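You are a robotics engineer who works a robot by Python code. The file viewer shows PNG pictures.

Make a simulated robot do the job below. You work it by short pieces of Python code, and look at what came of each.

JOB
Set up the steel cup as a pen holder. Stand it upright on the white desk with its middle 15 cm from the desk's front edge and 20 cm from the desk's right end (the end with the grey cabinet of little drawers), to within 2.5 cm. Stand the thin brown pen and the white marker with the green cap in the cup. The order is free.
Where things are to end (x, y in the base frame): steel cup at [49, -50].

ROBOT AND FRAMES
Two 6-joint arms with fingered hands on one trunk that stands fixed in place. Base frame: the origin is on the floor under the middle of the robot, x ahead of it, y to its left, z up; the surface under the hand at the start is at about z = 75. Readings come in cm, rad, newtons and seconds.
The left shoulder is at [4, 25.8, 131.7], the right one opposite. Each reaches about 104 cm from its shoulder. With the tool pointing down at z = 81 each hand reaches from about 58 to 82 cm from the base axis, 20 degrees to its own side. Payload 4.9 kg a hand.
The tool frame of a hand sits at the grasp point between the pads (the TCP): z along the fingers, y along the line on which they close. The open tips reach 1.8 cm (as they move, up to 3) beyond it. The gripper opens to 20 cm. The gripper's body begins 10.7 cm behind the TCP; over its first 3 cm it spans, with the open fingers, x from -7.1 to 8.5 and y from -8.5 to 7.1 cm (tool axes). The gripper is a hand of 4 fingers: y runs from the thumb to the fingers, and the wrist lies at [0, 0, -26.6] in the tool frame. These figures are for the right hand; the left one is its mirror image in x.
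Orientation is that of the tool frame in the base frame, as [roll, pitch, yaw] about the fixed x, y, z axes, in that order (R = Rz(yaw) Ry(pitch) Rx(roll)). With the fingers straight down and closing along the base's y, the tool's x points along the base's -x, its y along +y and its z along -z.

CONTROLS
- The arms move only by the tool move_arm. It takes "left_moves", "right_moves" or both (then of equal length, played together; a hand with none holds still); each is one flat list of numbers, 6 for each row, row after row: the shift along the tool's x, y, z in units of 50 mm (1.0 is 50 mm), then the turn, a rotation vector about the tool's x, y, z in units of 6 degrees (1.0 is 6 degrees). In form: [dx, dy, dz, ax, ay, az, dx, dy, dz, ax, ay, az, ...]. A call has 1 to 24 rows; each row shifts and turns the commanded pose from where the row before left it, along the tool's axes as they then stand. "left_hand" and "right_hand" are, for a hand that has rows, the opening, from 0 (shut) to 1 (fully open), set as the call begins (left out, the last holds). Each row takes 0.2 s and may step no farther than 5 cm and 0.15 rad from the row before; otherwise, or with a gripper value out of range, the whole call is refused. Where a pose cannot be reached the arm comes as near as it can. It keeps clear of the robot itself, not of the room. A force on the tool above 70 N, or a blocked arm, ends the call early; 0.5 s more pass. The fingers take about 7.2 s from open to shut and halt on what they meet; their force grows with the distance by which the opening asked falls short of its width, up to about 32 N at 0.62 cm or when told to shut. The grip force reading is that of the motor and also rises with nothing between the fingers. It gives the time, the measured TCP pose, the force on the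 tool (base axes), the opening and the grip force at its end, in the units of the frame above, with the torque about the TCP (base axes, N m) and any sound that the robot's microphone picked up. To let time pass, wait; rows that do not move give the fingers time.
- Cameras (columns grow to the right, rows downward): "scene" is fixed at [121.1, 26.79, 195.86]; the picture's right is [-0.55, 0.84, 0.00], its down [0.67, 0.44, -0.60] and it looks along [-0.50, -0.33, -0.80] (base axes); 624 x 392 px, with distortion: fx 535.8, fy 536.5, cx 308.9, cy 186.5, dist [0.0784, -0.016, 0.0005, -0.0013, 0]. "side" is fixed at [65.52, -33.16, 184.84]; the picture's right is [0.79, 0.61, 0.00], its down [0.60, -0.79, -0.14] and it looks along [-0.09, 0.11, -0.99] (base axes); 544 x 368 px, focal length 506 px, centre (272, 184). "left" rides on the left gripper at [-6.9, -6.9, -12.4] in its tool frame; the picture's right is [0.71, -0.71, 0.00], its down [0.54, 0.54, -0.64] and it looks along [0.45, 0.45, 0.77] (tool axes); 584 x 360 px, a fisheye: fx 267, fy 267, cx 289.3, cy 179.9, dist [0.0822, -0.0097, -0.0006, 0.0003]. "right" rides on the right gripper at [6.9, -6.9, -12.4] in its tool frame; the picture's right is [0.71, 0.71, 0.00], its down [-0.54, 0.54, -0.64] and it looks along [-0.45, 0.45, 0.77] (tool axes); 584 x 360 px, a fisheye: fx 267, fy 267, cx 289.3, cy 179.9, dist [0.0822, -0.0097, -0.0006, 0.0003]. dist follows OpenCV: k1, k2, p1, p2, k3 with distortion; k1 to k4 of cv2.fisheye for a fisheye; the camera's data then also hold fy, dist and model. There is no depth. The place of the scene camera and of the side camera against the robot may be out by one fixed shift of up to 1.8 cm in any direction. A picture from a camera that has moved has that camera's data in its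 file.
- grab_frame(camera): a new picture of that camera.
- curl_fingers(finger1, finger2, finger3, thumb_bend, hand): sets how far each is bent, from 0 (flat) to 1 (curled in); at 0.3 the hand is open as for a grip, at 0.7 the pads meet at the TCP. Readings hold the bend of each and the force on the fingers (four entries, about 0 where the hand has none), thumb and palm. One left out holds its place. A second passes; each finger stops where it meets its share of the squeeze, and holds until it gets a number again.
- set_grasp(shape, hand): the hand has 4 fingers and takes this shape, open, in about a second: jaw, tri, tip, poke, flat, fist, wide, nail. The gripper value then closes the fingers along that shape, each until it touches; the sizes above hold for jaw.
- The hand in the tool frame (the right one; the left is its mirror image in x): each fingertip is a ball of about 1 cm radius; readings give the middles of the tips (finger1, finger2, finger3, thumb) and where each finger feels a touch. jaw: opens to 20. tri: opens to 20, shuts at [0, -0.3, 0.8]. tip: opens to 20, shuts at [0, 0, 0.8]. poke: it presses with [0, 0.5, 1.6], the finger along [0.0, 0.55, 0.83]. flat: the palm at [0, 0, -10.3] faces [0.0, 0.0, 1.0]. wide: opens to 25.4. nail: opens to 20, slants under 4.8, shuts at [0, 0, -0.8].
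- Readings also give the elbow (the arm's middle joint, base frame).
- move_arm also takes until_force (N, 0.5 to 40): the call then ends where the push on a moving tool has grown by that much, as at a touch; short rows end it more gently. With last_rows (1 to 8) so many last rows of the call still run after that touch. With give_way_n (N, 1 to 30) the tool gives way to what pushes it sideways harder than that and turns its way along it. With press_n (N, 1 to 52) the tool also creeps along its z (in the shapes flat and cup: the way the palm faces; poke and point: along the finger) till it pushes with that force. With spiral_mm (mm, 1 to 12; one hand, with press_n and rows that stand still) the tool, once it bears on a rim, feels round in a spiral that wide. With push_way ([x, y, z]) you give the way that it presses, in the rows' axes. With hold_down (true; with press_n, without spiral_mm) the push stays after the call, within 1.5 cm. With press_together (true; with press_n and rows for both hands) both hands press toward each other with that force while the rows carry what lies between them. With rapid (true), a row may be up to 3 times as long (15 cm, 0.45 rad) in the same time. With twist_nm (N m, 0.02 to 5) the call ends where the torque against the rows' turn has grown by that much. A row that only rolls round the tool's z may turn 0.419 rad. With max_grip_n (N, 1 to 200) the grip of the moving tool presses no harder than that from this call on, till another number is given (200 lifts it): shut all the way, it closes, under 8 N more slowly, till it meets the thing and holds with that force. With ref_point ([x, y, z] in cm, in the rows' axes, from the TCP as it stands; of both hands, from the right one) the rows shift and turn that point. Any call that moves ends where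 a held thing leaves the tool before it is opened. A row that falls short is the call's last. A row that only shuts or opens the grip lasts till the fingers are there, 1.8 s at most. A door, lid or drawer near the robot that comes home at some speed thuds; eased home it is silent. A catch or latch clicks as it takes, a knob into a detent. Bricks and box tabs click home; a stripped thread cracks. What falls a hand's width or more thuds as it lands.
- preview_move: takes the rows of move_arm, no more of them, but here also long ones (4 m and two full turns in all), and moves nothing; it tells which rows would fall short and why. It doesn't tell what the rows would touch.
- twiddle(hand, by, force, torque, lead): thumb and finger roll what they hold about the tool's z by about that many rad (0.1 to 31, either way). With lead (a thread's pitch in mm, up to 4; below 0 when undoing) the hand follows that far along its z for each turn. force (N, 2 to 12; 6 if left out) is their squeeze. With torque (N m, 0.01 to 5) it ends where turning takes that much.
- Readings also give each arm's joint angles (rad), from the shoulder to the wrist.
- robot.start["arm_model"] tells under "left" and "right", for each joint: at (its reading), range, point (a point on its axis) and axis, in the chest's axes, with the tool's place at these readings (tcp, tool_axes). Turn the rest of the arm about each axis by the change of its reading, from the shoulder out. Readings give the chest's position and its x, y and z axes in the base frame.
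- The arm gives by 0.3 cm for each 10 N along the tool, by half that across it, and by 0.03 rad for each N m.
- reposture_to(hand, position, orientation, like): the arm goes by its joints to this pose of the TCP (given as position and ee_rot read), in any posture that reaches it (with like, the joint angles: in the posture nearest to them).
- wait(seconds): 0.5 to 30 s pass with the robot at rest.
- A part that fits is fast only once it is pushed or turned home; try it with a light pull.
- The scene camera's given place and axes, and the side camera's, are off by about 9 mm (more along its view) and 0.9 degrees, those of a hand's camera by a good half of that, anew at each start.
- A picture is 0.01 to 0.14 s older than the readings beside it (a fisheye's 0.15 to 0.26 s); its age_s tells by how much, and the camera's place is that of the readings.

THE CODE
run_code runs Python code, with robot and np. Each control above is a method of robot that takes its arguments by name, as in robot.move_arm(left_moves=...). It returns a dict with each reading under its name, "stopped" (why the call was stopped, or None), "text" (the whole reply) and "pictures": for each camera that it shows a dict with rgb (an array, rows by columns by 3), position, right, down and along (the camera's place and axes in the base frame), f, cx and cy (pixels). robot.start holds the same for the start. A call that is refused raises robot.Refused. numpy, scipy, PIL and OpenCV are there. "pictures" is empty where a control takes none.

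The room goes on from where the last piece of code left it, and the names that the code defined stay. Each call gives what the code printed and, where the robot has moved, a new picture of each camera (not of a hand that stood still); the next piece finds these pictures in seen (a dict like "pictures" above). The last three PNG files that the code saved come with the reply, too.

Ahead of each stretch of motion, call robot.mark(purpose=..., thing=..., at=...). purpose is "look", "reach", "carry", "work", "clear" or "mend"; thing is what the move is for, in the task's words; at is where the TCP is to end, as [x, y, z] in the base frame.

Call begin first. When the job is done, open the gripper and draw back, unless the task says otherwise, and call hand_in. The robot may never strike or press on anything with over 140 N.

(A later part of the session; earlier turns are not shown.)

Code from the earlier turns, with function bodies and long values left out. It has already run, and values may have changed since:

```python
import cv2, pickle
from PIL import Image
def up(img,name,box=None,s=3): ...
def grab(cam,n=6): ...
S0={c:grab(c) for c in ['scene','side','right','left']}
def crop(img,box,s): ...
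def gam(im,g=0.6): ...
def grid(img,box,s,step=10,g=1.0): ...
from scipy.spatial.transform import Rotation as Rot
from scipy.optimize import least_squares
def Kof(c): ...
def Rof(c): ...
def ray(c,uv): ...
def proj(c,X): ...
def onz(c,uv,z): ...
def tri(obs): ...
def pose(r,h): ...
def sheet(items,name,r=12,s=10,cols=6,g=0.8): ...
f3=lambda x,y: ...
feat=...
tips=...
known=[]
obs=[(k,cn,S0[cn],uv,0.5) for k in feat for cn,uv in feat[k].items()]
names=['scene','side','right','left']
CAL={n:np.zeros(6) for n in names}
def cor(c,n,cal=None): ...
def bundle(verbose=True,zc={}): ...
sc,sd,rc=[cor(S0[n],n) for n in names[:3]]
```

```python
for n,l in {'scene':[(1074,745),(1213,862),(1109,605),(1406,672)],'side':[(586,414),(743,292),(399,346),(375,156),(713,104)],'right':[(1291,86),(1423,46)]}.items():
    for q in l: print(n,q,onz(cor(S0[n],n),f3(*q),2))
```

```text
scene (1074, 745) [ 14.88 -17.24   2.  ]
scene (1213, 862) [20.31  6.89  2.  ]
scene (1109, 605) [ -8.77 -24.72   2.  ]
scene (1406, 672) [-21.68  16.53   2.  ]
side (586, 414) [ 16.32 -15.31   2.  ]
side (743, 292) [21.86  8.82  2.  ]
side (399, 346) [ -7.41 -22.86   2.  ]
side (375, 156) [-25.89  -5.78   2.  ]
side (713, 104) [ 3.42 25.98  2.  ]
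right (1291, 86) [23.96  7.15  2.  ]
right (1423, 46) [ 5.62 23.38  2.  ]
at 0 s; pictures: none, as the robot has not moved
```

```python
feat['bolt'].pop('right');feat['bolt2']['right']=(429.8,27.7);feat['bolt4']={'side':f3(713,104),'right':f3(1423,46)}
obs=[(k,cn,S0[cn],uv,0.5) for k in feat for cn,uv in feat[k].items()]
Xs=bundle()
sc,sd,rc=[cor(S0[n],n) for n in names[:3]]
print('marker cap',tri([(sc,(288.7,258)),(sd,(336.5,192.7)),(rc,(389.5,185))]))
print('marker end',tri([(sc,(296,306.5)),(sd,(399.7,189)),(rc,(393,219))]))
print('pen a',tri([(sc,(302.5,321)),(sd,(414.5,183.5)),(rc,(396,223))]))
print('pen b',tri([(sc,(261.5,354)),(sd,(448.3,229.3)),(rc,(367,241))]))
C=onz(sd,(58.7,218.7),75);e1=onz(sd,(543,130),75)-C;e1/=np.linalg.norm(e1);e2=np.array([e1[1],-e1[0],0])
print(C,e1,e2,np.degrees(np.arctan2(e1[1],e1[0])),'target',C+20*e1+15*e2)
zr=Xs['rim'][2]
print('rim d',np.linalg.norm(onz(sd,(243.5,287),zr)-onz(sd,(281.5,287),zr)),'bottom',onz(sd,(263,284.3),77.5),np.linalg.norm(onz(sd,(250,284.3),77.5)-onz(sd,(276,284.3),77.5)))
for l,uv,z in [('cap',(336.5,192.7),75.9),('cap/body',(360.5,191.5),75.9),('end',(399.7,189),75.9),('pentip',(411,179.7),75.5),('pa',(414.5,183.5),75.5),('pb',(448.3,229.3),75.5)]: print(l,onz(sd,uv,z))
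print('scale',[onz(sd,f3(*q),77) for q in [(642,695),(870,652),(935,965),(695,1008)]])
print('tester',[onz(sd,f3(*q),79.3) for q in [(1060,808),(1305,764)]])
print('tester top',tri([(sc,f3(494,811)),(sd,f3(1127,1020))]),tri([(sc,f3(523,1015)),(sd,f3(1382,968))]))
print('cab',[onz(sc,f3(*q),75) for q in [(362,765),(160,808),(335,420)]])
print('cab top',[onz(sc,f3(247,555),z) for z in (100,105,110)])
```

```text
scene [ 0.93 -0.11  0.59] [-0.42  0.31  0.33]
side [-0.05 -0.54 -0.91] [-0.05  0.38 -0.63]
right [-0.28 -0.27 -0.21] [ 0.06 -0.02  0.09]
left [ 0. -0.  0.] [0. 0. 0.]
[-0.35  0.22  0.74  0.92  0.83 -1.19 -0.12  0.56 -0.38  0.01  0.75 -0.01  0.06 -0.06 -0.19  0.33  0.81  0.27  0.74 -0.07  0.15  0.85 -0.57  0.19 -0.82 -0.74
 -0.01  0.08 -0.23 -0.71  0.3  -0.23 -0.57  0.2   0.07  0.02  0.01  0.65  0.6  -0.13 -0.13 -0.66  0.95  0.62  0.6  -0.74 -0.28  0.01 -0.03  0.02  0.36 -0.09
 -0.67  0.37 -0.51 -0.35  0.4   0.34 -0.55  0.22 -0.28 -0.66 -0.2   0.27  0.44 -0.23  0.02 -0.39 -1.03  0.17  0.35 -0.43  0.61 -0.06 -0.52 -0.27 -0.29  0.09
 -0.03 -0.2   0.18 -0.07  0.03  0.16 -0.01  0.16 -0.41 -0.15 -0.13  0.36  0.22 -0.1   0.04  0.19  0.01  0.25 -0.27 -0.19 -0.17  0.22  0.07  0.1   0.13 -0.09
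  0.84  0.21  1.01 -0.66  0.49  0.53 -0.56 -0.4  -1.13 -0.08  0.6  -1.01 -0.39 -1.17 -0.21  0.18 -0.06  0.25  0.   -0.   -0.    0.    0.    0.    0.34 -0.26
 -0.12]
bolt [ 18.5  -16.39   5.78]
bolt2 [23.73  7.19  5.65]
bolt3 [ -4.76 -23.81   5.27]
bolt4 [ 5.85 23.85  5.57]
btn [ 56.73 -36.02  77.03]
corner [ 25.04 -54.96  75.04]
g1 [ 91.12 -22.38  79.51]
g2 [ 93.8  -19.3   79.68]
lcd [ 60.5  -31.82  77.09]
logo [ 73.64 -43.36  77.09]
rim [ 68.12 -38.78  85.53]
seam [ 61.85 -13.14  75.26]
sw [ 87.57 -26.78  79.68]
marker cap (array([ 68.65, -13.8 ,  75.9 ]), array([0.06, 0.05, 0.02]))
marker end (array([78.85, -4.85, 76.75]), array([0.06, 0.08, 0.06]))
pen a (array([80.75, -1.74, 75.91]), array([0.03, 0.03, 0.06]))
pen b (array([92.19, -5.27, 75.71]), array([0.04, 0.07, 0.05]))
[ 25.05 -54.99  75.  ] [0.66 0.75 0.  ] [ 0.75 -0.66  0.  ] 48.63902282108816 target [ 49.52 -49.89  75.  ]
rim d 7.258735188724096 bottom [ 68.11 -38.7   77.5 ] 5.375768460712263
cap [ 68.63 -13.76  75.9 ]
cap/body [ 72.55 -10.35  75.9 ]
end [78.9  -4.68 75.9 ]
pentip [79.69 -1.4  75.5 ]
pa [80.78 -1.6  75.5 ]
pb [92.3  -5.18 75.5 ]
scale [array([ 53.16, -36.51,  77.  ]), array([ 63.91, -24.24,  77.  ]), array([ 80.59, -38.47,  77.  ]), array([ 69.41, -50.83,  77.  ])]
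tester [array([ 80.66, -24.86,  79.3 ]), array([ 92.11, -12.11,  79.3 ])]
tester top (array([ 90.91, -33.19,  85.13]), array([0.18, 0.18])) (array([101.8 , -20.6 ,  85.05]), array([0.22, 0.22]))
cab [array([ 90.64, -50.81,  75.  ]), array([102.37, -61.75,  75.  ]), array([ 63.75, -81.02,  75.  ])]
cab top [array([ 88.79, -54.56, 100.  ]), array([ 90.51, -50.35, 105.  ]), array([ 92.24, -46.14, 110.  ])]
at 0 s; pictures: none, as the robot has not moved
```

```python
AM=robot.start['arm_model'];CH=np.array([0,0,131.7])
ACT=[0,1,3,4,5,6]
def fk(h,q,pts=False):
    m=AM[h];R=np.eye(3);t=np.zeros(3);Ps=[];As=[]
    for i in range(7):
        a=np.array(m['axis'][i]);p=np.array(m['point'][i])
        Ps.append(R@p+t+CH);As.append(R@a)
        if i==2: continue
        Ri=Rot.from_rotvec(a/np.linalg.norm(a)*(q[i]-m['at'][i])).as_matrix()
        t=t+R@(p-Ri@p);R=R@Ri
    P=R@np.array(m['tcp'])+t+CH;Rt=R@np.array(m['tool_axes']).T
    return (P,Rt,np.array(Ps),np.array(As)) if pts else (P,Rt)
def ik(h,p,R,q0,it=80):
    q=np.array(q0,float);rg=np.array(AM[h]['range'])
    for k in range(it):
        P,Rt,Ps,As=fk(h,q,True)
        e=np.concatenate([p-P,20*Rot.from_matrix(R@Rt.T).as_rotvec()])
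        if np.linalg.norm(e)<0.01: break
        J=np.vstack([np.cross(As,P-Ps).T,20*As.T])[:,ACT]
        dq=J.T@np.linalg.solve(J@J.T+1.0*np.eye(6),e);n=np.abs(dq).max()
        if n>0.3: dq*=0.3/n
        q[ACT]+=dq;q=np.clip(q,rg[:,0],rg[:,1])
    return q,np.linalg.norm(e)
rng=np.random.default_rng(0)
def ikall(h,p,R,n=25):
    rg=np.array(AM[h]['range']);out=[]
    for k in range(n):
        q,e=ik(h,p,R,rng.uniform(rg[:,0],rg[:,1]),60)
        if e<0.1 and not any(np.abs(q-o).max()<0.1 for o in out): out.append(q)
    return out
Q0={h:np.array(robot.start[h+'_joint angles']) for h in AM}
for h in AM: print(fk(h,Q0[h]),pose(robot.start,h))
Z=np.array([0,0,1.])
def unit(v): v=np.array(v,float);return v/np.linalg.norm(v)
def rv(a,deg): return Rot.from_rotvec(unit(a)*np.radians(deg)).as_matrix()
def frame(x,z): z=unit(z);x=unit(x-z*(x@z));return np.array([x,np.cross(z,x),z]).T
pa=np.array([80.78,-1.65,75.5]);pb=np.array([92.28,-5.2,75.5]);dp=unit(pb-pa)
for h in AM:
  for s in (2,4,6):
    row=[]
    for t in (0,10,15,20,25,30,35,40,45):
        z=-Z*np.cos(np.radians(t))+dp*np.sin(np.radians(t));R=frame(-dp,z)
        p=pa+s*dp+0.5*Z-0.8*z
        q,e=ik(h,p,R,Q0[h],200);row.append((t,round(e,1),round(q[3],2)))
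    print(h,s,[tuple(map(float,r)) for r in row])
```

```text
(array([73.57, 25.81, 89.32]), array([[-1., -0., -0.],
       [-0.,  1., -0.],
       [ 0., -0., -1.]])) (array([73.66, 25.78, 89.36]), array([[-1., -0., -0.],
       [-0.,  1.,  0.],
       [ 0.,  0., -1.]]))
(array([ 46.14, -52.46, 116.56]), array([[-0.93,  0.38,  0.  ],
       [ 0.38,  0.93, -0.  ],
       [-0.  , -0.  , -1.  ]])) (array([ 46.1 , -52.44, 116.43]), array([[-0.93,  0.38,  0.  ],
       [ 0.38,  0.93, -0.  ],
       [-0.  , -0.  , -1.  ]]))
left 2 [(0.0, 9.1, 0.4), (10.0, 6.1, 0.03), (15.0, 4.5, 0.07), (20.0, 2.7, 0.33), (25.0, 1.0, 0.39), (30.0, 0.0, 0.4), (35.0, 0.0, 0.6), (40.0, 0.0, 0.71), (45.0, 0.0, 0.78)]
left 4 [(0.0, 10.9, 0.39), (10.0, 7.8, 0.03), (15.0, 6.2, 0.03), (20.0, 4.6, 0.11), (25.0, 2.9, 0.33), (30.0, 1.5, 0.03), (35.0, 0.0, 0.2), (40.0, 0.0, 0.5), (45.0, 0.0, 0.61)]
left 6 [(0.0, 12.6, 0.38), (10.0, 9.5, 0.03), (15.0, 7.9, 0.03), (20.0, 6.3, 0.09), (25.0, 4.7, 0.33), (30.0, 3.1, 0.42), (35.0, 2.1, 0.03), (40.0, 0.9, 0.3), (45.0, 0.0, 0.27)]
right 2 [(0.0, 55.5, 1.21), (10.0, 56.2, 1.38), (15.0, 57.4, 1.46), (20.0, 51.4, 1.56), (25.0, 52.0, 1.61), (30.0, 53.2, 1.65), (35.0, 54.9, 1.69), (40.0, 57.3, 1.73), (45.0, 81.7, 1.77)]
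right 4 [(0.0, 56.6, 1.15), (10.0, 57.0, 1.33), (15.0, 58.0, 1.41), (20.0, 52.6, 1.53), (25.0, 52.5, 1.56), (30.0, 53.4, 1.6), (35.0, 55.0, 1.64), (40.0, 57.1, 1.68), (45.0, 83.3, 1.73)]
right 6 [(0.0, 57.8, 1.09), (10.0, 57.9, 1.27), (15.0, 58.8, 1.36), (20.0, 54.7, 1.5), (25.0, 53.4, 1.52), (30.0, 53.9, 1.56), (35.0, 55.2, 1.6), (40.0, 57.2, 1.63), (45.0, 83.0, 1.72)]
at 0 s; pictures: none, as the robot has not moved
```

```python
import time
t0=time.time()
def rod(a,th):
    K=np.array([[0,-a[2],a[1]],[a[2],0,-a[0]],[-a[1],a[0],0]]);return np.eye(3)+np.sin(th)*K+(1-np.cos(th))*K@K
_M={h:([unit(a) if np.linalg.norm(a)>0 else np.zeros(3) for a in AM[h]['axis']],np.array(AM[h]['point']),np.array(AM[h]['at']),np.array(AM[h]['tcp']),Rot.from_matrix(np.array(AM[h]['tool_axes']).T).as_matrix()) for h in AM}
def fk(h,q,pts=False):
    A,Pt,at,tcp,TA=_M[h];R=np.eye(3);t=np.zeros(3);Ps=np.zeros((7,3));As=np.zeros((7,3))
    for i in ACT:
        Ps[i]=R@Pt[i]+t+CH;As[i]=R@A[i];Ri=rod(A[i],q[i]-at[i]);t=t+R@(Pt[i]-Ri@Pt[i]);R=R@Ri
    P=R@tcp+t+CH;Rt=R@TA
    return (P,Rt,Ps,As) if pts else (P,Rt)
print('start',np.array(ikall('right',*pose(robot.start,'right'))))
R0=pose(robot.start,'right')[1]
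print('cup',np.array(ikall('right',np.array([68.1,-38.8,83]),R0)))
print('target',np.array(ikall('right',np.array([49,-50,81]),R0)))
for s in (3,):
    for t in (15,20,25,30,35):
        z=-Z*np.cos(np.radians(t))+dp*np.sin(np.radians(t));R=frame(-dp,z)
        p=pa+s*dp+0.5*Z-0.8*z
        print(s,t,np.array(ikall('right',p,R,15)))
print(time.time()-t0)
```

```text
start [[ 0.01  1.95  0.    1.87 -1.75  1.78  1.69]
 [ 0.01  1.95  0.    1.87  2.49 -1.78 -0.35]]
cup [[ 0.65  0.22  0.    1.11  0.96 -2.21 -0.5 ]
 [ 0.65  0.22  0.    1.11  2.54  2.21  1.07]]
target [[ 0.07  0.73  0.    1.68  1.47 -2.13 -0.38]
 [-1.05  2.42  0.    1.68  2.4  -0.51 -0.89]
 [-1.05  2.42  0.    1.68 -1.01  0.51  1.99]]
3 15 []
3 20 []
3 25 []
3 30 []
3 35 []
1.0463378429412842
at 0 s; pictures: none, as the robot has not moved
```

```python
def rows_between(p0,R0,p1,R1):
    return list(R0.T@(p1-p0)/5)+list(np.degrees(Rot.from_matrix(R0.T@R1).as_rotvec())/6)
p0,R0=pose(robot.start,'right')
for tgt in ([68.1,-38.8,100],[68.1,-38.8,83]):
    r=robot.preview_move(right_moves=rows_between(p0,R0,np.array(tgt),R0));print(r['text'])
print('start',np.array(ikall('right',p0,R0,100)))
for z in (110,100,92,83): print('cup',z,np.array(ikall('right',np.array([68.1,-38.8,z]),R0,100)))
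for z in (100,92,81): print('target',z,np.array(ikall('right',np.array([49,-50,z]),R0,100)))
for h in AM:
 for sg in (1,-1):
  for s in (2.5,4,6):
    for t in range(10,60,2):
        z=-Z*np.cos(np.radians(t))+dp*np.sin(np.radians(t));R=frame(sg*dp,z)
        p=pa+s*dp+0.5*Z-0.8*z
        o=ikall(h,p,R,15)
        if o: print(h,sg,s,t,np.array(o));break
```

```text
right hand would fall short: row 1 (row 1: joint 2 at its end (1 is at the shoulder); short by 15.6 cm and 0.0 rad; no clear posture reaches the last pose from here; it does with the tool turned by [0.244, -0.105, 0.0] rad about the base axes)
right fingertips at the last pose, as now bent (base frame): [[58.1, -34.7, 99.3], [72.3, -28.7, 99.3], [78.3, -42.9, 99.3], [64.0, -49.0, 99.3]]
right hand would fall short: row 1 (row 1: joint 2 at its end (1 is at the shoulder); short by 22.2 cm and 0.0 rad; another posture of the arm reaches the last pose)
right fingertips at the last pose, as now bent (base frame): [[58.0, -34.7, 82.3], [72.2, -28.7, 82.3], [78.2, -42.9, 82.3], [64.0, -49.0, 82.3]]
start [[ 0.01  1.95  0.    1.87 -1.75  1.78  1.68]
 [ 0.01  1.96  0.    1.87  2.49 -1.77 -0.35]]
cup 110 []
cup 100 []
cup 92 [[ 0.72  0.24  0.    1.23  1.23 -2.56 -0.24]
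 [ 0.72  0.24  0.    1.23  2.3   2.56  0.84]]
cup 83 [[ 0.65  0.22  0.    1.11  0.96 -2.21 -0.5 ]
 [ 0.65  0.22  0.    1.11  2.54  2.21  1.07]]
target 100 [[ 0.25  0.98  0.    1.86  2.13 -2.6   0.14]
 [-0.48  2.16  0.    1.86  2.3  -1.11 -0.58]
 [-0.48  2.16  0.    1.86 -1.44  1.11  1.95]]
target 92 [[ 0.14  0.9   0.    1.81  1.82 -2.37 -0.1 ]
 [-0.71  2.25  0.    1.81 -1.32  0.85  2.02]
 [-0.71  2.25  0.    1.81  2.27 -0.85 -0.68]]
target 81 [[-1.05  2.42  0.    1.68 -1.01  0.51  1.99]
 [ 0.07  0.73  0.    1.68  1.47 -2.13 -0.38]
 [-1.05  2.42  0.    1.68  2.4  -0.51 -0.89]]
left 1 2.5 30 [[ 0.98 -0.32  0.    0.26  0.02 -0.87 -1.31]
 [ 0.98 -0.32  0.    0.26  2.71  0.87  1.38]]
left 1 4 36 [[ 0.92 -0.32  0.    0.32  2.73  0.75  1.4 ]
 [ 0.92 -0.32  0.    0.33 -0.02 -0.75 -1.35]]
left 1 6 44 [[ 0.97 -0.31  0.    0.17 -0.13 -0.46 -1.37]]
left -1 2.5 30 [[ 0.98 -0.32  0.    0.26  0.02 -0.87  1.83]]
left -1 4 36 [[ 0.92 -0.32  0.    0.33 -0.02 -0.75  1.79]
 [ 0.92 -0.32  0.    0.32  2.73  0.75 -1.74]]
left -1 6 44 [[ 0.97 -0.31  0.    0.17  2.77  0.46 -1.61]
 [ 0.97 -0.31  0.    0.17 -0.13 -0.46  1.77]]
right 1 2.5 36 [[ 0.98 -0.37  0.    0.2  -0.53 -0.92  2.82]
 [ 0.97 -0.37  0.    0.2   2.12  0.92 -0.81]]
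right 1 4 46 [[ 0.94 -0.38  0.    0.17  1.85  0.79 -0.52]]
right -1 2.5 36 [[ 0.99 -0.37  0.    0.17  2.12  0.91  2.35]
 [ 0.99 -0.37  0.    0.17 -0.54 -0.91 -0.31]]
right -1 4 46 [[ 0.94 -0.38  0.    0.17 -0.88 -0.79 -0.1 ]
 [ 0.94 -0.38  0.    0.17  1.85  0.79  2.63]]
at 0 s; pictures: scene, side
```

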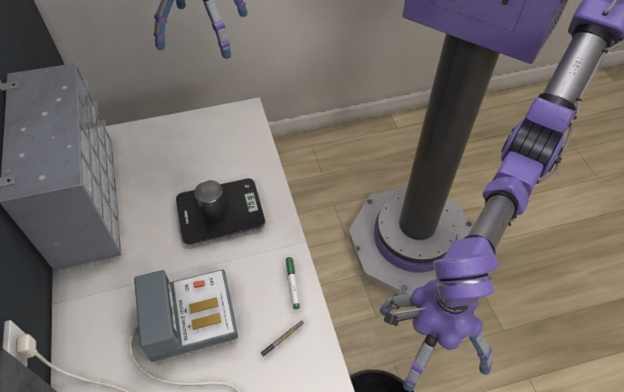

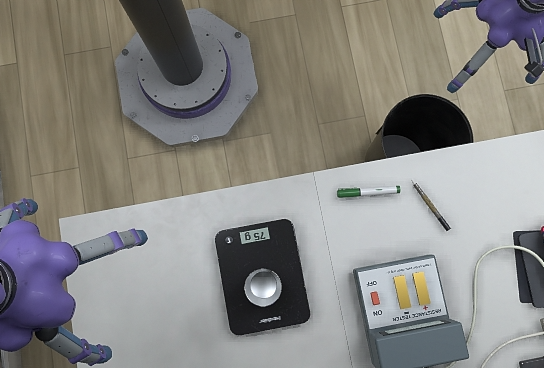

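```python
def dk(X): X=np.array(X);return np.stack([(X-C)@e1,(X-C)@e2,X[...,2]],-1)
print('right wall',[dk(onz(sc,f3(*q),0)) for q in [(830,410),(1170,338),(1600,255)]],dk(onz(sd,f3(8,560),0)))
print('back wall',[dk(onz(sc,f3(*q),75)) for q in [(160,808),(153,1150)]])
print('cab',dk(np.array([onz(sc,f3(*q),75) for q in [(362,765),(160,808),(335,420)]])),dk(onz(sc,f3(247,555),104.7)),dk(onz(sc,f3(228,192),104.7)))
def show(qa,qb,n=10):
    for t in np.linspace(0,1,n+1):
        q=qa+(qb-qa)*t;P,R,Ps,As=fk('right',q,True);print(round(t,1),P,'z',R[:,2],'desk',dk(P),'elb',dk(Ps[3]))
for q in ikall('right',np.array([66,-39,94]),R0,60):
    print(q);show(Q0['right'],q)
ma=np.array([68.63,-13.76,75.9]);mb=np.array([78.9,-4.7,75.9]);dm=unit(mb-ma)
def diagframe(d,z,k=0):
    # tool frame whose diagonal (45+90k deg from x) points along d
    return frame(d,z)@rv(Z,-(45+90*k))
print('marker')
for s in (3,4,5):
  for t in (0,5,10):
    z=-Z*np.cos(np.radians(t))+dm*np.sin(np.radians(t))
    print(s,t,np.array(ikall('right',ma+s*dm+0.2*Z-0.8*z,diagframe(dm,z),30)))
print('pen')
for s in (2.5,3.5):
 for az in (-17,-12,-7,0,10):
  d=np.array([np.cos(np.radians(az)),np.sin(np.radians(az)),0])
  for t in range(14,60,2):
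    z=-Z*np.cos(np.radians(t))+d*np.sin(np.radians(t));R=diagframe(d,z)
    p=pa+s*dp+0.5*Z-R@np.array([-1,-1,0.8])
    o=ikall('right',p,R,15)
    if o: print(s,az,t,np.array(o).tolist().__len__(),o);break
```

```text
right wall [array([-48.61, -13.76,   0.  ]), array([-48.82, -72.96,   0.  ]), array([ -46.93, -151.69,    0.  ])] [-48.12 -26.74   0.  ]
back wall [array([46.02, 62.5 , 75.  ]), array([74.59, 62.65, 75.  ])]
cab [[46.48 46.47 75.  ]
 [46.02 62.5  75.  ]
 [ 6.04 46.25 75.  ]] [ 46.48  46.16 104.7 ] [  7.09  46.26 104.7 ]
[ 0.68  0.27  0.    1.35  1.43 -2.76 -0.05]
0.0 [ 46.14 -52.46 116.56] z [ 0. -0. -1.] desk [ 15.83  14.16 116.56] elb [-15.87  -9.94 145.9 ]
0.1 [ 56.2  -46.56 119.07] z [ 0.38  0.35 -0.85] desk [ 26.91  17.82 119.07] elb [-17.6   -9.05 140.08]
0.2 [ 65.17 -44.4  127.53] z [ 0.71  0.54 -0.45] desk [ 34.46  23.12 127.53] elb [-18.02  -8.23 134.06]
0.3 [ 71.1  -49.28 137.18] z [0.91 0.42 0.02] desk [ 34.72  30.79 137.18] elb [-17.1  -7.5 128.1]
0.4 [ 73.69 -59.94 141.56] z [0.95 0.05 0.3 ] desk [ 28.43  39.78 141.56] elb [-14.88  -6.89 122.45]
0.5 [ 74.09 -70.9  136.95] z [ 0.89 -0.38  0.26] desk [ 20.47  47.32 136.95] elb [-11.45  -6.46 117.34]
0.6 [ 73.58 -75.97 124.84] z [ 0.77 -0.63 -0.07] desk [ 16.32  50.29 124.84] elb [ -6.98  -6.28 113.  ]
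0.7 [ 72.49 -72.31 110.67] z [ 0.62 -0.61 -0.5 ] desk [ 18.35  47.06 110.67] elb [ -1.64  -6.43 109.57]
0.8 [ 70.49 -61.92  99.91] z [ 0.41 -0.39 -0.82] desk [24.83 38.69 99.91] elb [  4.32  -7.   107.19]
0.9 [ 67.81 -49.58  94.79] z [ 0.18 -0.14 -0.97] desk [32.32 28.52 94.79] elb [ 10.66  -8.06 105.9 ]
1.0 [ 66. -39.  94.] z [ 0. -0. -1.] desk [39.06 20.17 94.  ] elb [ 17.1   -9.68 105.72]
[0.68 0.27 0.   1.35 2.17 2.76 0.69]
0.0 [ 46.14 -52.46 116.56] z [ 0. -0. -1.] desk [ 15.83  14.16 116.56] elb [-15.87  -9.94 145.9 ]
0.1 [ 43.77 -41.41 119.6 ] z [-0.08  0.55 -0.83] desk [ 22.56   5.08 119.6 ] elb [-17.6   -9.05 140.08]
0.2 [ 41.76 -34.55 129.35] z [-0.17  0.91 -0.38] desk [ 26.39  -0.96 129.35] elb [-18.02  -8.23 134.06]
0.3 [ 39.31 -35.58 141.64] z [-0.29  0.94  0.18] desk [ 23.99  -2.12 141.64] elb [-17.1  -7.5 128.1]
0.4 [ 36.75 -44.85 150.75] z [-0.44  0.62  0.65] desk [ 15.35   2.09 150.75] elb [-14.88  -6.89 122.45]
0.5 [ 35.56 -59.02 152.  ] z [-0.56  0.07  0.83] desk [  3.92  10.56 152.  ] elb [-11.45  -6.46 117.35]
0.6 [ 37.44 -72.33 143.82] z [-0.59 -0.49  0.64] desk [ -4.83  20.76 143.82] elb [ -6.98  -6.28 113.  ]
0.7 [ 43.13 -78.83 128.54] z [-0.49 -0.85  0.17] desk [ -5.95  29.33 128.54] elb [ -1.64  -6.43 109.57]
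0.8 [ 51.65 -74.81 111.4 ] z [-0.3  -0.87 -0.39] desk [  2.7   33.06 111.4 ] elb [  4.32  -7.   107.19]
0.9 [ 60.35 -60.27  98.44] z [-0.1  -0.54 -0.84] desk [19.36 29.99 98.44] elb [ 10.65  -8.05 105.9 ]
1.0 [ 66. -39.  94.] z [ 0. -0. -1.] desk [39.06 20.17 94.  ] elb [ 17.09  -9.68 105.72]
marker
3 0 [[ 0.77 -0.21  0.    0.77  0.45 -1.88  0.81]
 [ 0.77 -0.21  0.    0.77  2.39  1.88  2.75]]
3 5 [[ 0.68 -0.2   0.    0.92  0.49 -1.86  0.77]]
3 10 [[ 0.61 -0.18  0.    1.03  0.52 -1.82  0.73]
 [ 0.61 -0.18  0.    1.03  2.53  1.82  2.73]]
4 0 [[ 0.81 -0.21  0.    0.69  0.43 -1.83  0.8 ]
 [ 0.81 -0.21  0.    0.69  2.42  1.83  2.79]]
4 5 [[ 0.71 -0.2   0.    0.86  0.47 -1.82  0.77]
 [ 0.71 -0.2   0.    0.86  2.47  1.82  2.76]]
4 10 [[ 0.64 -0.19  0.    0.98  2.54  1.79  2.75]
 [ 0.64 -0.19  0.    0.98  0.51 -1.79  0.72]]
5 0 [[ 0.86 -0.22  0.    0.61  0.41 -1.78  0.79]]
5 5 [[ 0.75 -0.21  0.    0.79  0.46 -1.79  0.76]
 [ 0.75 -0.21  0.    0.79  2.48  1.79  2.79]]
5 10 [[ 0.67 -0.19  0.    0.93  0.49 -1.76  0.72]]
pen
2.5 -17 38 2 [array([ 1.  , -0.37,  0.  ,  0.17, -0.58, -0.88,  2.06]), array([ 1.  , -0.37,  0.  ,  0.17,  2.09,  0.88, -1.55])]
2.5 -12 34 2 [array([ 1.02, -0.35,  0.  ,  0.17, -0.42, -0.88,  1.85]), array([ 1.02, -0.35,  0.  ,  0.17,  2.26,  0.88, -1.75])]
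2.5 -7 32 2 [array([ 1.  , -0.33,  0.  ,  0.22, -0.29, -0.9 ,  1.67]), array([ 1.  , -0.33,  0.  ,  0.23,  2.37,  0.9 , -1.94])]
2.5 0 30 1 [array([ 0.99, -0.31,  0.  ,  0.26, -0.15, -0.92,  1.46])]
2.5 10 28 2 [array([ 1.05, -0.28,  0.  ,  0.17,  0.  , -0.88,  1.18]), array([ 1.05, -0.28,  0.  ,  0.17,  2.68,  0.88, -2.42])]
3.5 -17 44 2 [array([ 0.97, -0.38,  0.  ,  0.17, -0.78, -0.81,  2.18]), array([ 0.97, -0.38,  0.  ,  0.17,  1.93,  0.81, -1.39])]
3.5 -12 38 2 [array([ 1.  , -0.35,  0.  ,  0.17,  2.18,  0.82, -1.66]), array([ 1.  , -0.35,  0.  ,  0.17, -0.53, -0.82,  1.91])]
3.5 -7 36 2 [array([ 0.93, -0.33,  0.  ,  0.32, -0.37, -0.87,  1.68]), array([ 0.93, -0.33,  0.  ,  0.32,  2.32,  0.87, -1.92])]
3.5 0 32 2 [array([ 1.03, -0.3 ,  0.  ,  0.17, -0.2 , -0.82,  1.47]), array([ 1.03, -0.3 ,  0.  ,  0.17,  2.51,  0.82, -2.1 ])]
3.5 10 32 2 [array([ 0.93, -0.28,  0.  ,  0.37,  2.67,  0.89, -2.46]), array([ 0.93, -0.28,  0.  ,  0.36, -0.01, -0.89,  1.15])]
at 0 s; pictures: none, as the robot has not moved
```

```python
def handpts(P,R,r=12):
    L=[[r,0,1.8],[-r,0,1.8],[0,r,1.8],[0,-r,1.8],[8.5,-8.5,-12.4],[7,0,-12],[-7,0,-12],[0,7,-12],[0,-7,-12],[max(r,8),0,-5],[-max(r,8),0,-5],[0,max(r,8),-5],[0,-max(r,8),-5]]
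    return np.array(L)@R.T+P
def boxd(D,lo,hi): return np.linalg.norm(np.maximum(0,np.maximum(np.array(lo)-D,D-np.array(hi))),axis=-1).min()
def clear_cab(X): D=dk(X);return min(boxd(D,[5,45,70],[47,63,105]),(62-D[:,1]).min())
def jpath(qa,qb,n=16): return [fk('right',qa+(qb-qa)*t) for t in np.linspace(0,1,n+1)]
def segdev(Ps):
    a,b=Ps[0],Ps[-1];t=np.clip((Ps-a)@(b-a)/((b-a)@(b-a)),0,1);return np.linalg.norm(Ps-a-np.outer(t,b-a),axis=1).max()
Rg=rv(Z,20)@R0
qpre,e=ik('right',np.array([68.1,-38.8,90]),Rg,[0.72,0.24,0,1.23,1.23,-2.56,-0.24]);print(qpre,e)
def cost(x,pr=False):
    q=np.zeros(7);q[ACT]=x
    A=jpath(Q0['right'],q);B=jpath(q,qpre)
    PA=np.array([a[0] for a in A]);PB=np.array([a[0] for a in B]);L=np.linalg.norm(np.diff(np.vstack([PA,PB]),axis=0),axis=1).sum()
    H=np.vstack([handpts(*a) for a in A+B]);cl=clear_cab(H);dv=segdev(PA);zm=np.vstack([handpts(*a) for a in A])[:,2].min()
    if pr: print('len',L,'clear',cl,'dev',dv,'zmin',zm,H[:,2].min())
    return L+10*max(0,10-cl)+10*max(0,dv-14)+10*max(0,97-zm)+10*max(0,88-H[:,2].min())+3*(abs(q[6]-1.68)+abs(q[6]-qpre[6]))
from scipy.optimize import differential_evolution
o=differential_evolution(cost,[(-0.8,1.3),(0,1.25),(1,2.45),(-2.5,2.5),(-2.7,-0.5),(-1,2)],maxiter=40,popsize=12,seed=1,tol=1e-3,polish=False)
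qm=np.zeros(7);qm[ACT]=o.x;print(qm);cost(o.x,True);show(Q0['right'],qm);show(qm,qpre)
```

```text
[ 0.7   0.24  0.    1.21  1.16 -2.48 -0.66] 0.009448663549153392
[ 0.12  0.46  0.    2.42  0.55 -1.3  -0.21]
len 102.0204201962391 clear 10.020621333849768 dev 13.768348181172758 zmin 107.98806297476735 88.011594811031
0.0 [ 46.14 -52.46 116.56] z [ 0. -0. -1.] desk [ 15.83  14.16 116.56] elb [-15.87  -9.94 145.9 ]
0.1 [ 50.36 -43.53 114.13] z [ 0.18  0.31 -0.93] desk [ 25.33  11.43 114.13] elb [-17.18  -8.81 140.61]
0.2 [ 54.13 -34.68 115.76] z [ 0.34  0.59 -0.73] desk [ 34.46   8.4  115.76] elb [-17.81  -8.14 135.12]
0.3 [ 57.27 -28.04 120.69] z [ 0.49  0.76 -0.43] desk [ 41.52   6.38 120.69] elb [-17.74  -7.94 129.57]
0.4 [ 59.84 -24.94 127.05] z [ 0.61  0.79 -0.09] desk [ 45.55   6.25 127.05] elb [-16.95  -8.2  124.07]
0.5 [ 61.95 -25.38 132.6 ] z [0.72 0.67 0.19] desk [ 46.61   8.13 132.6 ] elb [-15.49  -8.93 118.75]
0.6 [ 63.69 -28.14 135.54] z [0.82 0.46 0.35] desk [ 45.69  11.26 135.54] elb [-13.38 -10.1  113.74]
0.7 [ 64.96 -31.29 135.12] z [0.91 0.23 0.35] desk [ 44.16  14.3  135.12] elb [-10.67 -11.71 109.14]
0.8 [ 65.5  -33.02 131.8 ] z [0.97 0.07 0.23] desk [ 43.22  15.85 131.8 ] elb [ -7.43 -13.72 105.07]
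0.9 [ 64.95 -32.27 126.91] z [1.   0.   0.04] desk [ 43.42  14.94 126.91] elb [ -3.74 -16.1  101.61]
1.0 [ 63.05 -29.06 122.02] z [ 0.98  0.04 -0.18] desk [ 44.57  11.39 122.02] elb [  0.3  -18.8   98.85]
0.0 [ 63.05 -29.06 122.02] z [ 0.98  0.04 -0.18] desk [ 44.57  11.39 122.02] elb [  0.3  -18.8   98.85]
0.1 [ 65.99 -31.86 117.39] z [ 0.95 -0.01 -0.32] desk [ 44.41  15.44 117.39] elb [  2.14 -17.82  98.98]
0.2 [ 68.16 -34.27 112.88] z [ 0.89 -0.05 -0.45] desk [ 44.04  18.67 112.88] elb [  4.   -16.83  99.23]
0.3 [ 69.65 -36.22 108.6 ] z [ 0.81 -0.08 -0.58] desk [ 43.56  21.08 108.6 ] elb [  5.85 -15.86  99.62]
0.4 [ 70.54 -37.71 104.62] z [ 0.72 -0.09 -0.69] desk [ 43.03  22.73 104.62] elb [  7.71 -14.9  100.15]
0.5 [ 70.91 -38.74 101.03] z [ 0.61 -0.09 -0.79] desk [ 42.5   23.69 101.03] elb [  9.55 -13.96 100.8 ]
0.6 [ 70.86 -39.34  97.87] z [ 0.49 -0.08 -0.87] desk [42.02 24.05 97.87] elb [ 11.37 -13.05 101.59]
0.7 [ 70.47 -39.58  95.18] z [ 0.37 -0.06 -0.93] desk [41.58 23.91 95.18] elb [ 13.17 -12.18 102.52]
0.8 [ 69.83 -39.52  92.98] z [ 0.25 -0.04 -0.97] desk [41.2  23.39 92.98] elb [ 14.94 -11.35 103.56]
0.9 [ 69.01 -39.24  91.26] z [ 0.12 -0.02 -0.99] desk [40.88 22.59 91.26] elb [ 16.67 -10.57 104.74]
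1.0 [ 68.09 -38.8   90.01] z [ 0. -0. -1.] desk [40.59 21.61 90.01] elb [ 18.36  -9.85 106.03]
at 0 s; pictures: none, as the robot has not moved
```

```python
def azv(a): return np.array([np.cos(np.radians(a)),np.sin(np.radians(a)),0])
for t in (80,50):
  for psi in (-130,-110,-90,-70,-50,-30):
    z=-Z*np.cos(np.radians(t))+azv(psi)*np.sin(np.radians(t))
    o=ikall('right',np.array([49.3,-50,89]),diagframe(-Z,z,0),40)
    print(t,psi,[q for q in o if q[1]<1.5])
```

```text
80 -130 []
80 -110 [array([ 0.31, -0.01,  0.  ,  1.25,  0.79,  2.47,  1.46]), array([ 0.31, -0.01,  0.  ,  1.25, -0.43, -2.47,  0.25])]
80 -90 [array([ 0.06, -0.05,  0.  ,  1.57, -0.82, -1.92, -0.22]), array([ 0.06, -0.05,  0.  ,  1.57,  1.07,  1.92,  1.68])]
80 -70 [array([-0.18, -0.01,  0.  ,  1.82, -0.95, -1.47, -0.49]), array([-0.18, -0.01,  0.  ,  1.82,  1.34,  1.47,  1.8 ])]
80 -50 [array([-0.4 ,  0.17,  0.  ,  1.98, -0.89, -1.12, -0.62]), array([-0.4 ,  0.17,  0.  ,  1.98,  1.65,  1.12,  1.92])]
80 -30 [array([-0.59,  0.53,  0.  ,  2.05, -0.83, -0.87, -0.49]), array([-0.59,  0.53,  0.  ,  2.05,  1.86,  0.88,  2.19])]
50 -130 []
50 -110 [array([0.28, 0.13, 0.  , 1.6 , 1.13, 2.77, 1.12]), array([ 0.28,  0.13,  0.  ,  1.6 ,  0.41, -2.77,  0.4 ])]
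50 -90 [array([0.1 , 0.13, 0.  , 1.83, 1.52, 2.3 , 1.26]), array([ 0.1 ,  0.13,  0.  ,  1.83,  0.06, -2.3 , -0.2 ])]
50 -70 [array([-0.09,  0.22,  0.  ,  2.03,  0.05, -1.98, -0.56]), array([-0.09,  0.22,  0.  ,  2.03,  1.89,  1.98,  1.28])]
50 -50 [array([-0.28,  0.5 ,  0.  ,  2.16,  2.33,  1.71,  1.38]), array([-0.28,  0.5 ,  0.  ,  2.16,  0.23, -1.71, -0.72])]
50 -30 [array([-0.55,  1.08,  0.  ,  2.22,  0.36, -1.29, -0.6 ]), array([-0.55,  1.08,  0.  ,  2.22,  2.78,  1.29,  1.82])]
at 0 s; pictures: none, as the robot has not moved
```

```python
Rg=rv(Z,-55)@R0
qpre,e=ik('right',np.array([68.1,-38.8,90.5]),Rg,[0.72,0.24,0,1.23,1.23,-2.56,0.6]);print(qpre,e)
qm=np.array([0.12,0.44,0,2.42,0.55,-1.3,0.6]);cost(qm[ACT],True)
Pm,Rm=fk('right',qm)
def rep(r,h='right'):
    global LAST;LAST=r
    print('t',r['time'],'stopped',r['stopped'])
    for k in ['position','ee_rot','contact_force','wrist_torque','width','grasp_force','bend','finger forces','fingertips','joint angles']: print(' ',k,r.get(h+'_'+k))
    for k in r:
        if k not in robot.start: print(' ',k,r[k])
robot.mark(purpose='reach',thing='steel cup',at=[68.1,-38.8,83.0])
r=robot.reposture_to(hand='right',position=Pm.tolist(),orientation=Rot.from_matrix(Rm).as_euler('xyz').tolist(),like=qm.tolist())
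rep(r);print(r['text'])
```

```text
[ 0.7   0.24  0.    1.22  1.18 -2.5   0.67] 0.00042055095535931906
len 101.8521789812854 clear 12.383319989843777 dev 13.641307028745457 zmin 107.33731235657491 88.53874777437778
Traceback (most recent call last):
  File "code14", line 13, in <module>
    r=robot.reposture_to(hand='right',position=Pm.tolist(),orientation=Rot.from_matrix(Rm).as_euler('xyz').tolist(),like=qm.tolist())
Refused: it found no way there; nothing moved
at 0 s; pictures: scene, side
```

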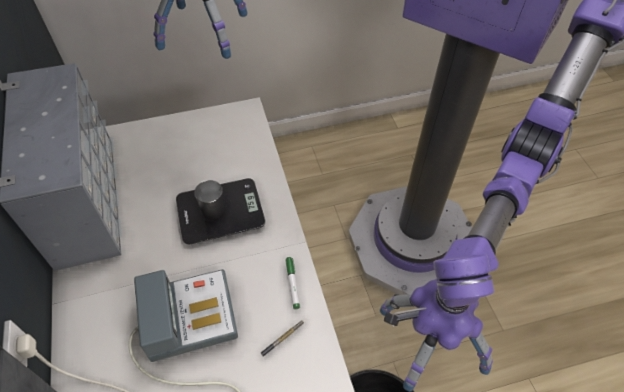

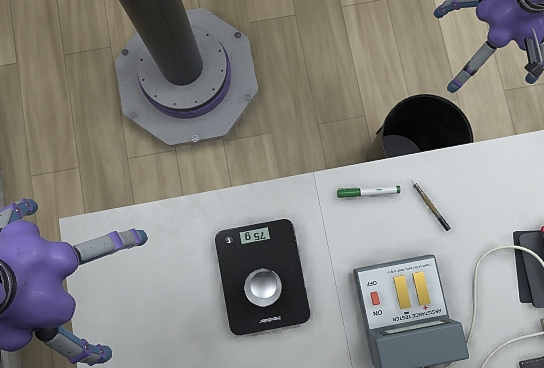

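```python
def cost(x,pr=False):
    q=np.zeros(7);q[ACT]=x
    A=jpath(Q0['right'],q);B=jpath(q,qpre)
    PA=np.array([a[0] for a in A]);PB=np.array([a[0] for a in B]);L=np.linalg.norm(np.diff(np.vstack([PA,PB]),axis=0),axis=1).sum()
    H=np.vstack([handpts(*a) for a in A+B]);cl=clear_cab(H);dv=segdev(PA);zm=np.vstack([handpts(*a) for a in A])[:,2].min()
    dt=np.linalg.norm(PA-np.linspace(PA[0],PA[-1],len(PA)),axis=1).max();sink=min(PA[0,2],PA[-1,2])-PA[:,2].min()
    if pr: print('len',L,'clear',cl,'dev',dv,dt,'sink',sink,'zmin',zm,H[:,2].min())
    return L+10*max(0,8-cl)+10*max(0,dt-18)+10*max(0,sink-3)+10*max(0,97-zm)+10*max(0,88-H[:,2].min())+3*(abs(q[6]-1.68)+abs(q[6]-qpre[6]))
cands=[]
for q4m in (2.3,2.1):
    o=differential_evolution(cost,[(-0.8,1.3),(0,1.25),(1,q4m),(-2.5,2.5),(-2.7,-0.5),(-1,2)],maxiter=50,popsize=12,seed=1,tol=1e-3,polish=False)
    qm=np.zeros(7);qm[ACT]=o.x;print(qm);cost(o.x,True);show(Q0['right'],qm,6);cands.append(qm)
    print(ikall('right',*fk('right',qm),50))
print(robot.preview_move(right_moves=rows_between(p0,R0,Pm,Rm))['text'])
```

```text
[ 0.44  0.    0.    1.82 -0.56 -1.05  0.58]
len 97.3375974470443 clear 8.083992381667125 dev 12.6610099772947 17.744264189567406 sink 1.8403922187986268 zmin 108.74032560692852 87.93241454034207
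0.0 [ 46.14 -52.46 116.56] z [ 0. -0. -1.] desk [ 15.83  14.16 116.56] elb [-15.87  -9.94 145.9 ]
0.2 [ 56.78 -44.23 115.2 ] z [ 0.4   0.4  -0.82] desk [ 29.04  16.71 115.2 ] elb [-17.93  -8.17 134.32]
0.3 [ 65.94 -37.84 121.6 ] z [ 0.71  0.62 -0.34] desk [ 39.89  19.37 121.6 ] elb [-15.92  -7.72 122.63]
0.5 [ 71.76 -37.69 130.44] z [0.85 0.48 0.2 ] desk [ 43.85  23.63 130.44] elb [-10.11  -8.68 112.24]
0.7 [ 74.69 -42.39 134.56] z [0.87 0.06 0.49] desk [ 42.26  28.93 134.56] elb [ -1.28 -11.17 104.39]
0.8 [ 76.32 -45.7  130.78] z [ 0.84 -0.38  0.39] desk [ 40.85  32.35 130.78] elb [  9.37 -15.23  99.97]
1.0 [ 77.14 -41.5  122.14] z [ 0.81 -0.59 -0.  ] desk [ 44.55  30.18 122.14] elb [ 20.38 -20.8   99.36]
[array([ 0.44,  0.  ,  0.  ,  1.82, -0.56, -1.05,  0.58])]
[ 0.44  0.    0.    1.83 -0.54 -1.07  0.63]
len 97.81570976576727 clear 8.171494368944034 dev 12.808208992049419 17.9106804569413 sink 1.842294422240954 zmin 108.6913534208383 87.9736589921586
0.0 [ 46.14 -52.46 116.56] z [ 0. -0. -1.] desk [ 15.83  14.16 116.56] elb [-15.87  -9.94 145.9 ]
0.2 [ 56.76 -44.07 115.21] z [ 0.4   0.4  -0.82] desk [ 29.15  16.59 115.21] elb [-17.93  -8.17 134.31]
0.3 [ 65.87 -37.57 121.74] z [ 0.71  0.62 -0.34] desk [ 40.05  19.13 121.74] elb [-15.92  -7.72 122.6 ]
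0.5 [ 71.62 -37.44 130.69] z [0.85 0.48 0.21] desk [ 43.95  23.36 130.69] elb [-10.09  -8.7  112.2 ]
0.7 [ 74.5  -42.23 134.83] z [0.87 0.06 0.5 ] desk [ 42.26  28.69 134.83] elb [ -1.24 -11.21 104.35]
0.8 [ 76.13 -45.58 130.96] z [ 0.84 -0.38  0.39] desk [ 40.82  32.12 130.96] elb [  9.42 -15.29  99.93]
1.0 [ 76.95 -41.29 122.25] z [ 0.81 -0.58 -0.01] desk [ 44.58  29.9  122.25] elb [ 20.43 -20.89  99.34]
[array([ 0.44,  0.  ,  0.  ,  1.83, -0.54, -1.07,  0.63])]
right hand would fall short: row 1 (row 1: the arm can't take that pose from this posture; short by 25.5 cm and 1.449 rad; another posture of the arm reaches the last pose)
right fingertips at the last pose, as now bent (base frame): [[63.1, -17.9, 121.3], [65.7, -27.6, 133.0], [64.5, -39.5, 123.3], [62.0, -29.8, 111.5]]
at 0 s; pictures: scene, side
```

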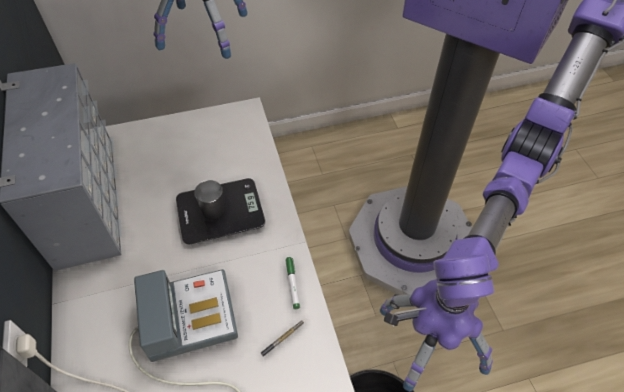

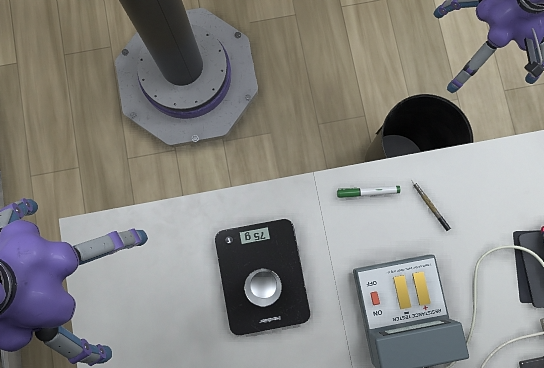

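```python
def cost2(x):
    q=np.zeros(7);q[ACT]=x
    H=np.vstack([handpts(*a) for a in jpath(Q0['right'],q,8)+jpath(q,qpre,8)])
    return cost(x)+10*max(0,12.5-clear_cab(H))+3*max(0,dk(fk('right',q)[0])[1]-23)
o=differential_evolution(cost2,[(-0.8,1.3),(-0.1,1.25),(1,2.3),(-2.5,2.5),(-2.7,-0.5),(0,1.7)],maxiter=60,popsize=12,seed=1,tol=1e-3,polish=False)
qm=np.zeros(7);qm[ACT]=o.x;print(qm,o.fun);cost(o.x,True);show(Q0['right'],qm,6);show(qm,qpre,6)
if o.fun<120:
    Pm,Rm=fk('right',qm)
    r=robot.reposture_to(hand='right',position=Pm.tolist(),orientation=Rot.from_matrix(Rm).as_euler('xyz').tolist(),like=qm.tolist())
    rep(r);print(r['text'])
```

```text
[ 0.18  0.46  0.    2.24  0.68 -0.88  0.82] 106.46631640374575
len 103.31478276352354 clear 12.493611432470123 dev 11.80926072634132 17.969503674201423 sink 1.8587466980011698 zmin 107.44539262217113 87.98805736583179
0.0 [ 46.14 -52.46 116.56] z [ 0. -0. -1.] desk [ 15.83  14.16 116.56] elb [-15.87  -9.94 145.9 ]
0.2 [ 52.22 -38.1  115.4 ] z [ 0.25  0.52 -0.81] desk [ 30.63   9.23 115.4 ] elb [-17.72  -8.36 137.02]
0.3 [ 57.43 -27.91 123.15] z [ 0.47  0.82 -0.33] desk [ 41.72   6.41 123.15] elb [-17.5   -7.91 127.84]
0.5 [ 61.76 -26.46 132.67] z [0.65 0.74 0.18] desk [ 45.67   8.71 132.67] elb [-15.23  -8.6  118.95]
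0.7 [ 65.6  -30.43 136.16] z [0.81 0.43 0.4 ] desk [ 45.23  14.21 136.16] elb [-11.07 -10.42 110.92]
0.8 [ 68.36 -31.9  132.  ] z [0.94 0.2  0.28] desk [ 45.95  17.26 132.  ] elb [ -5.32 -13.3  104.28]
1.0 [ 68.14 -25.94 125.23] z [0.97 0.25 0.01] desk [ 50.28  13.15 125.23] elb [  1.61 -17.14  99.44]
0.0 [ 68.14 -25.94 125.23] z [0.97 0.25 0.01] desk [ 50.28  13.15 125.23] elb [  1.61 -17.14  99.44]
0.2 [ 72.78 -30.12 116.66] z [ 0.95  0.17 -0.26] desk [ 50.21  19.39 116.66] elb [  4.47 -15.76  99.8 ]
0.3 [ 74.85 -33.38 108.58] z [ 0.85  0.11 -0.52] desk [ 49.13  23.1  108.58] elb [  7.35 -14.41 100.47]
0.5 [ 74.8  -35.63 101.59] z [ 0.68  0.08 -0.73] desk [ 47.41  24.55 101.59] elb [ 10.21 -13.1  101.45]
0.7 [ 73.21 -37.04  96.15] z [ 0.46  0.06 -0.88] desk [45.3  24.29 96.15] elb [ 13.03 -11.86 102.74]
0.8 [ 70.75 -37.97  92.47] z [ 0.23  0.04 -0.97] desk [42.97 23.06 92.47] elb [ 15.78 -10.73 104.32]
1.0 [ 68.1 -38.8  90.5] z [-0. -0. -1.] desk [40.6  21.62 90.5 ] elb [ 18.44  -9.71 106.2 ]
Traceback (most recent call last):
  File "code16", line 10, in <module>
    r=robot.reposture_to(hand='right',position=Pm.tolist(),orientation=Rot.from_matrix(Rm).as_euler('xyz').tolist(),like=qm.tolist())
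Refused: it found no way there; nothing moved
at 0 s; pictures: scene, side
```

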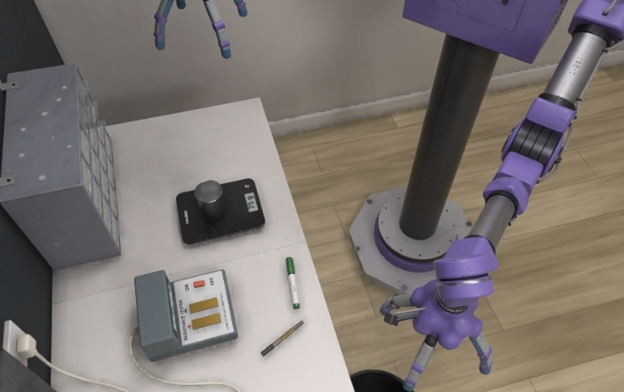

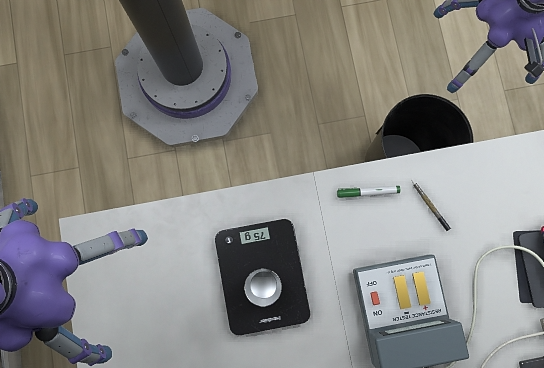

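```python
def rows_from(poses,p,R):
    out=[]
    for P1,R1 in poses:
        out+=rows_between(p,R,P1,R1);p,R=P1,R1
    return [float(v) for v in out]
def steps(rows):
    a=np.array(rows).reshape(-1,6);return np.linalg.norm(a[:,:3],axis=1).max()*5,np.radians(np.linalg.norm(a[:,3:],axis=1).max()*6)
Pf,Rf=fk('right',Q0['right'])
for qq in (qm,np.array([0.12,0.44,0,2.42,0.55,-1.3,0.6]),cands[0]):
    ps=jpath(Q0['right'],qq,21)[1:]+jpath(qq,qpre,3)[1:]
    rows=rows_from(ps,Pf,Rf);print(steps(rows[:21*6]))
    r=robot.preview_move(right_moves=rows);print(r['text'],[k for k in r])
```

```text
(np.float64(4.637121963680758), np.float64(0.2003217643861328))
right hand would fall short: row 15 (row 15: the arm can't take that pose from this posture; short by 1.3 cm and 0.122 rad; another posture of the arm reaches the last pose)
right fingertips at the last pose, as now bent (base frame): [[65.7, -28.2, 89.6], [78.8, -36.4, 89.6], [70.6, -49.5, 89.7], [57.4, -41.3, 89.7]] ['stopped', 'text', 'right hand would fall short', 'right fingertips at the last pose, as now bent (base frame)', 'pictures']
(np.float64(4.918680621897578), np.float64(0.21497124357782857))
every row is in reach
right fingertips at the last pose, as now bent (base frame): [[65.7, -28.2, 89.7], [78.8, -36.5, 89.7], [70.6, -49.5, 89.7], [57.4, -41.3, 89.7]] ['stopped', 'text', 'every row is in reach', 'right fingertips at the last pose, as now bent (base frame)', 'pictures']
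(np.float64(3.9375596692541652), np.float64(0.19917005845348618))
every row is in reach
right fingertips at the last pose, as now bent (base frame): [[65.7, -28.2, 89.6], [78.8, -36.5, 89.6], [70.6, -49.5, 89.7], [57.4, -41.3, 89.7]] ['stopped', 'text', 'every row is in reach', 'right fingertips at the last pose, as now bent (base frame)', 'pictures']
at 0 s; pictures: scene, side
```

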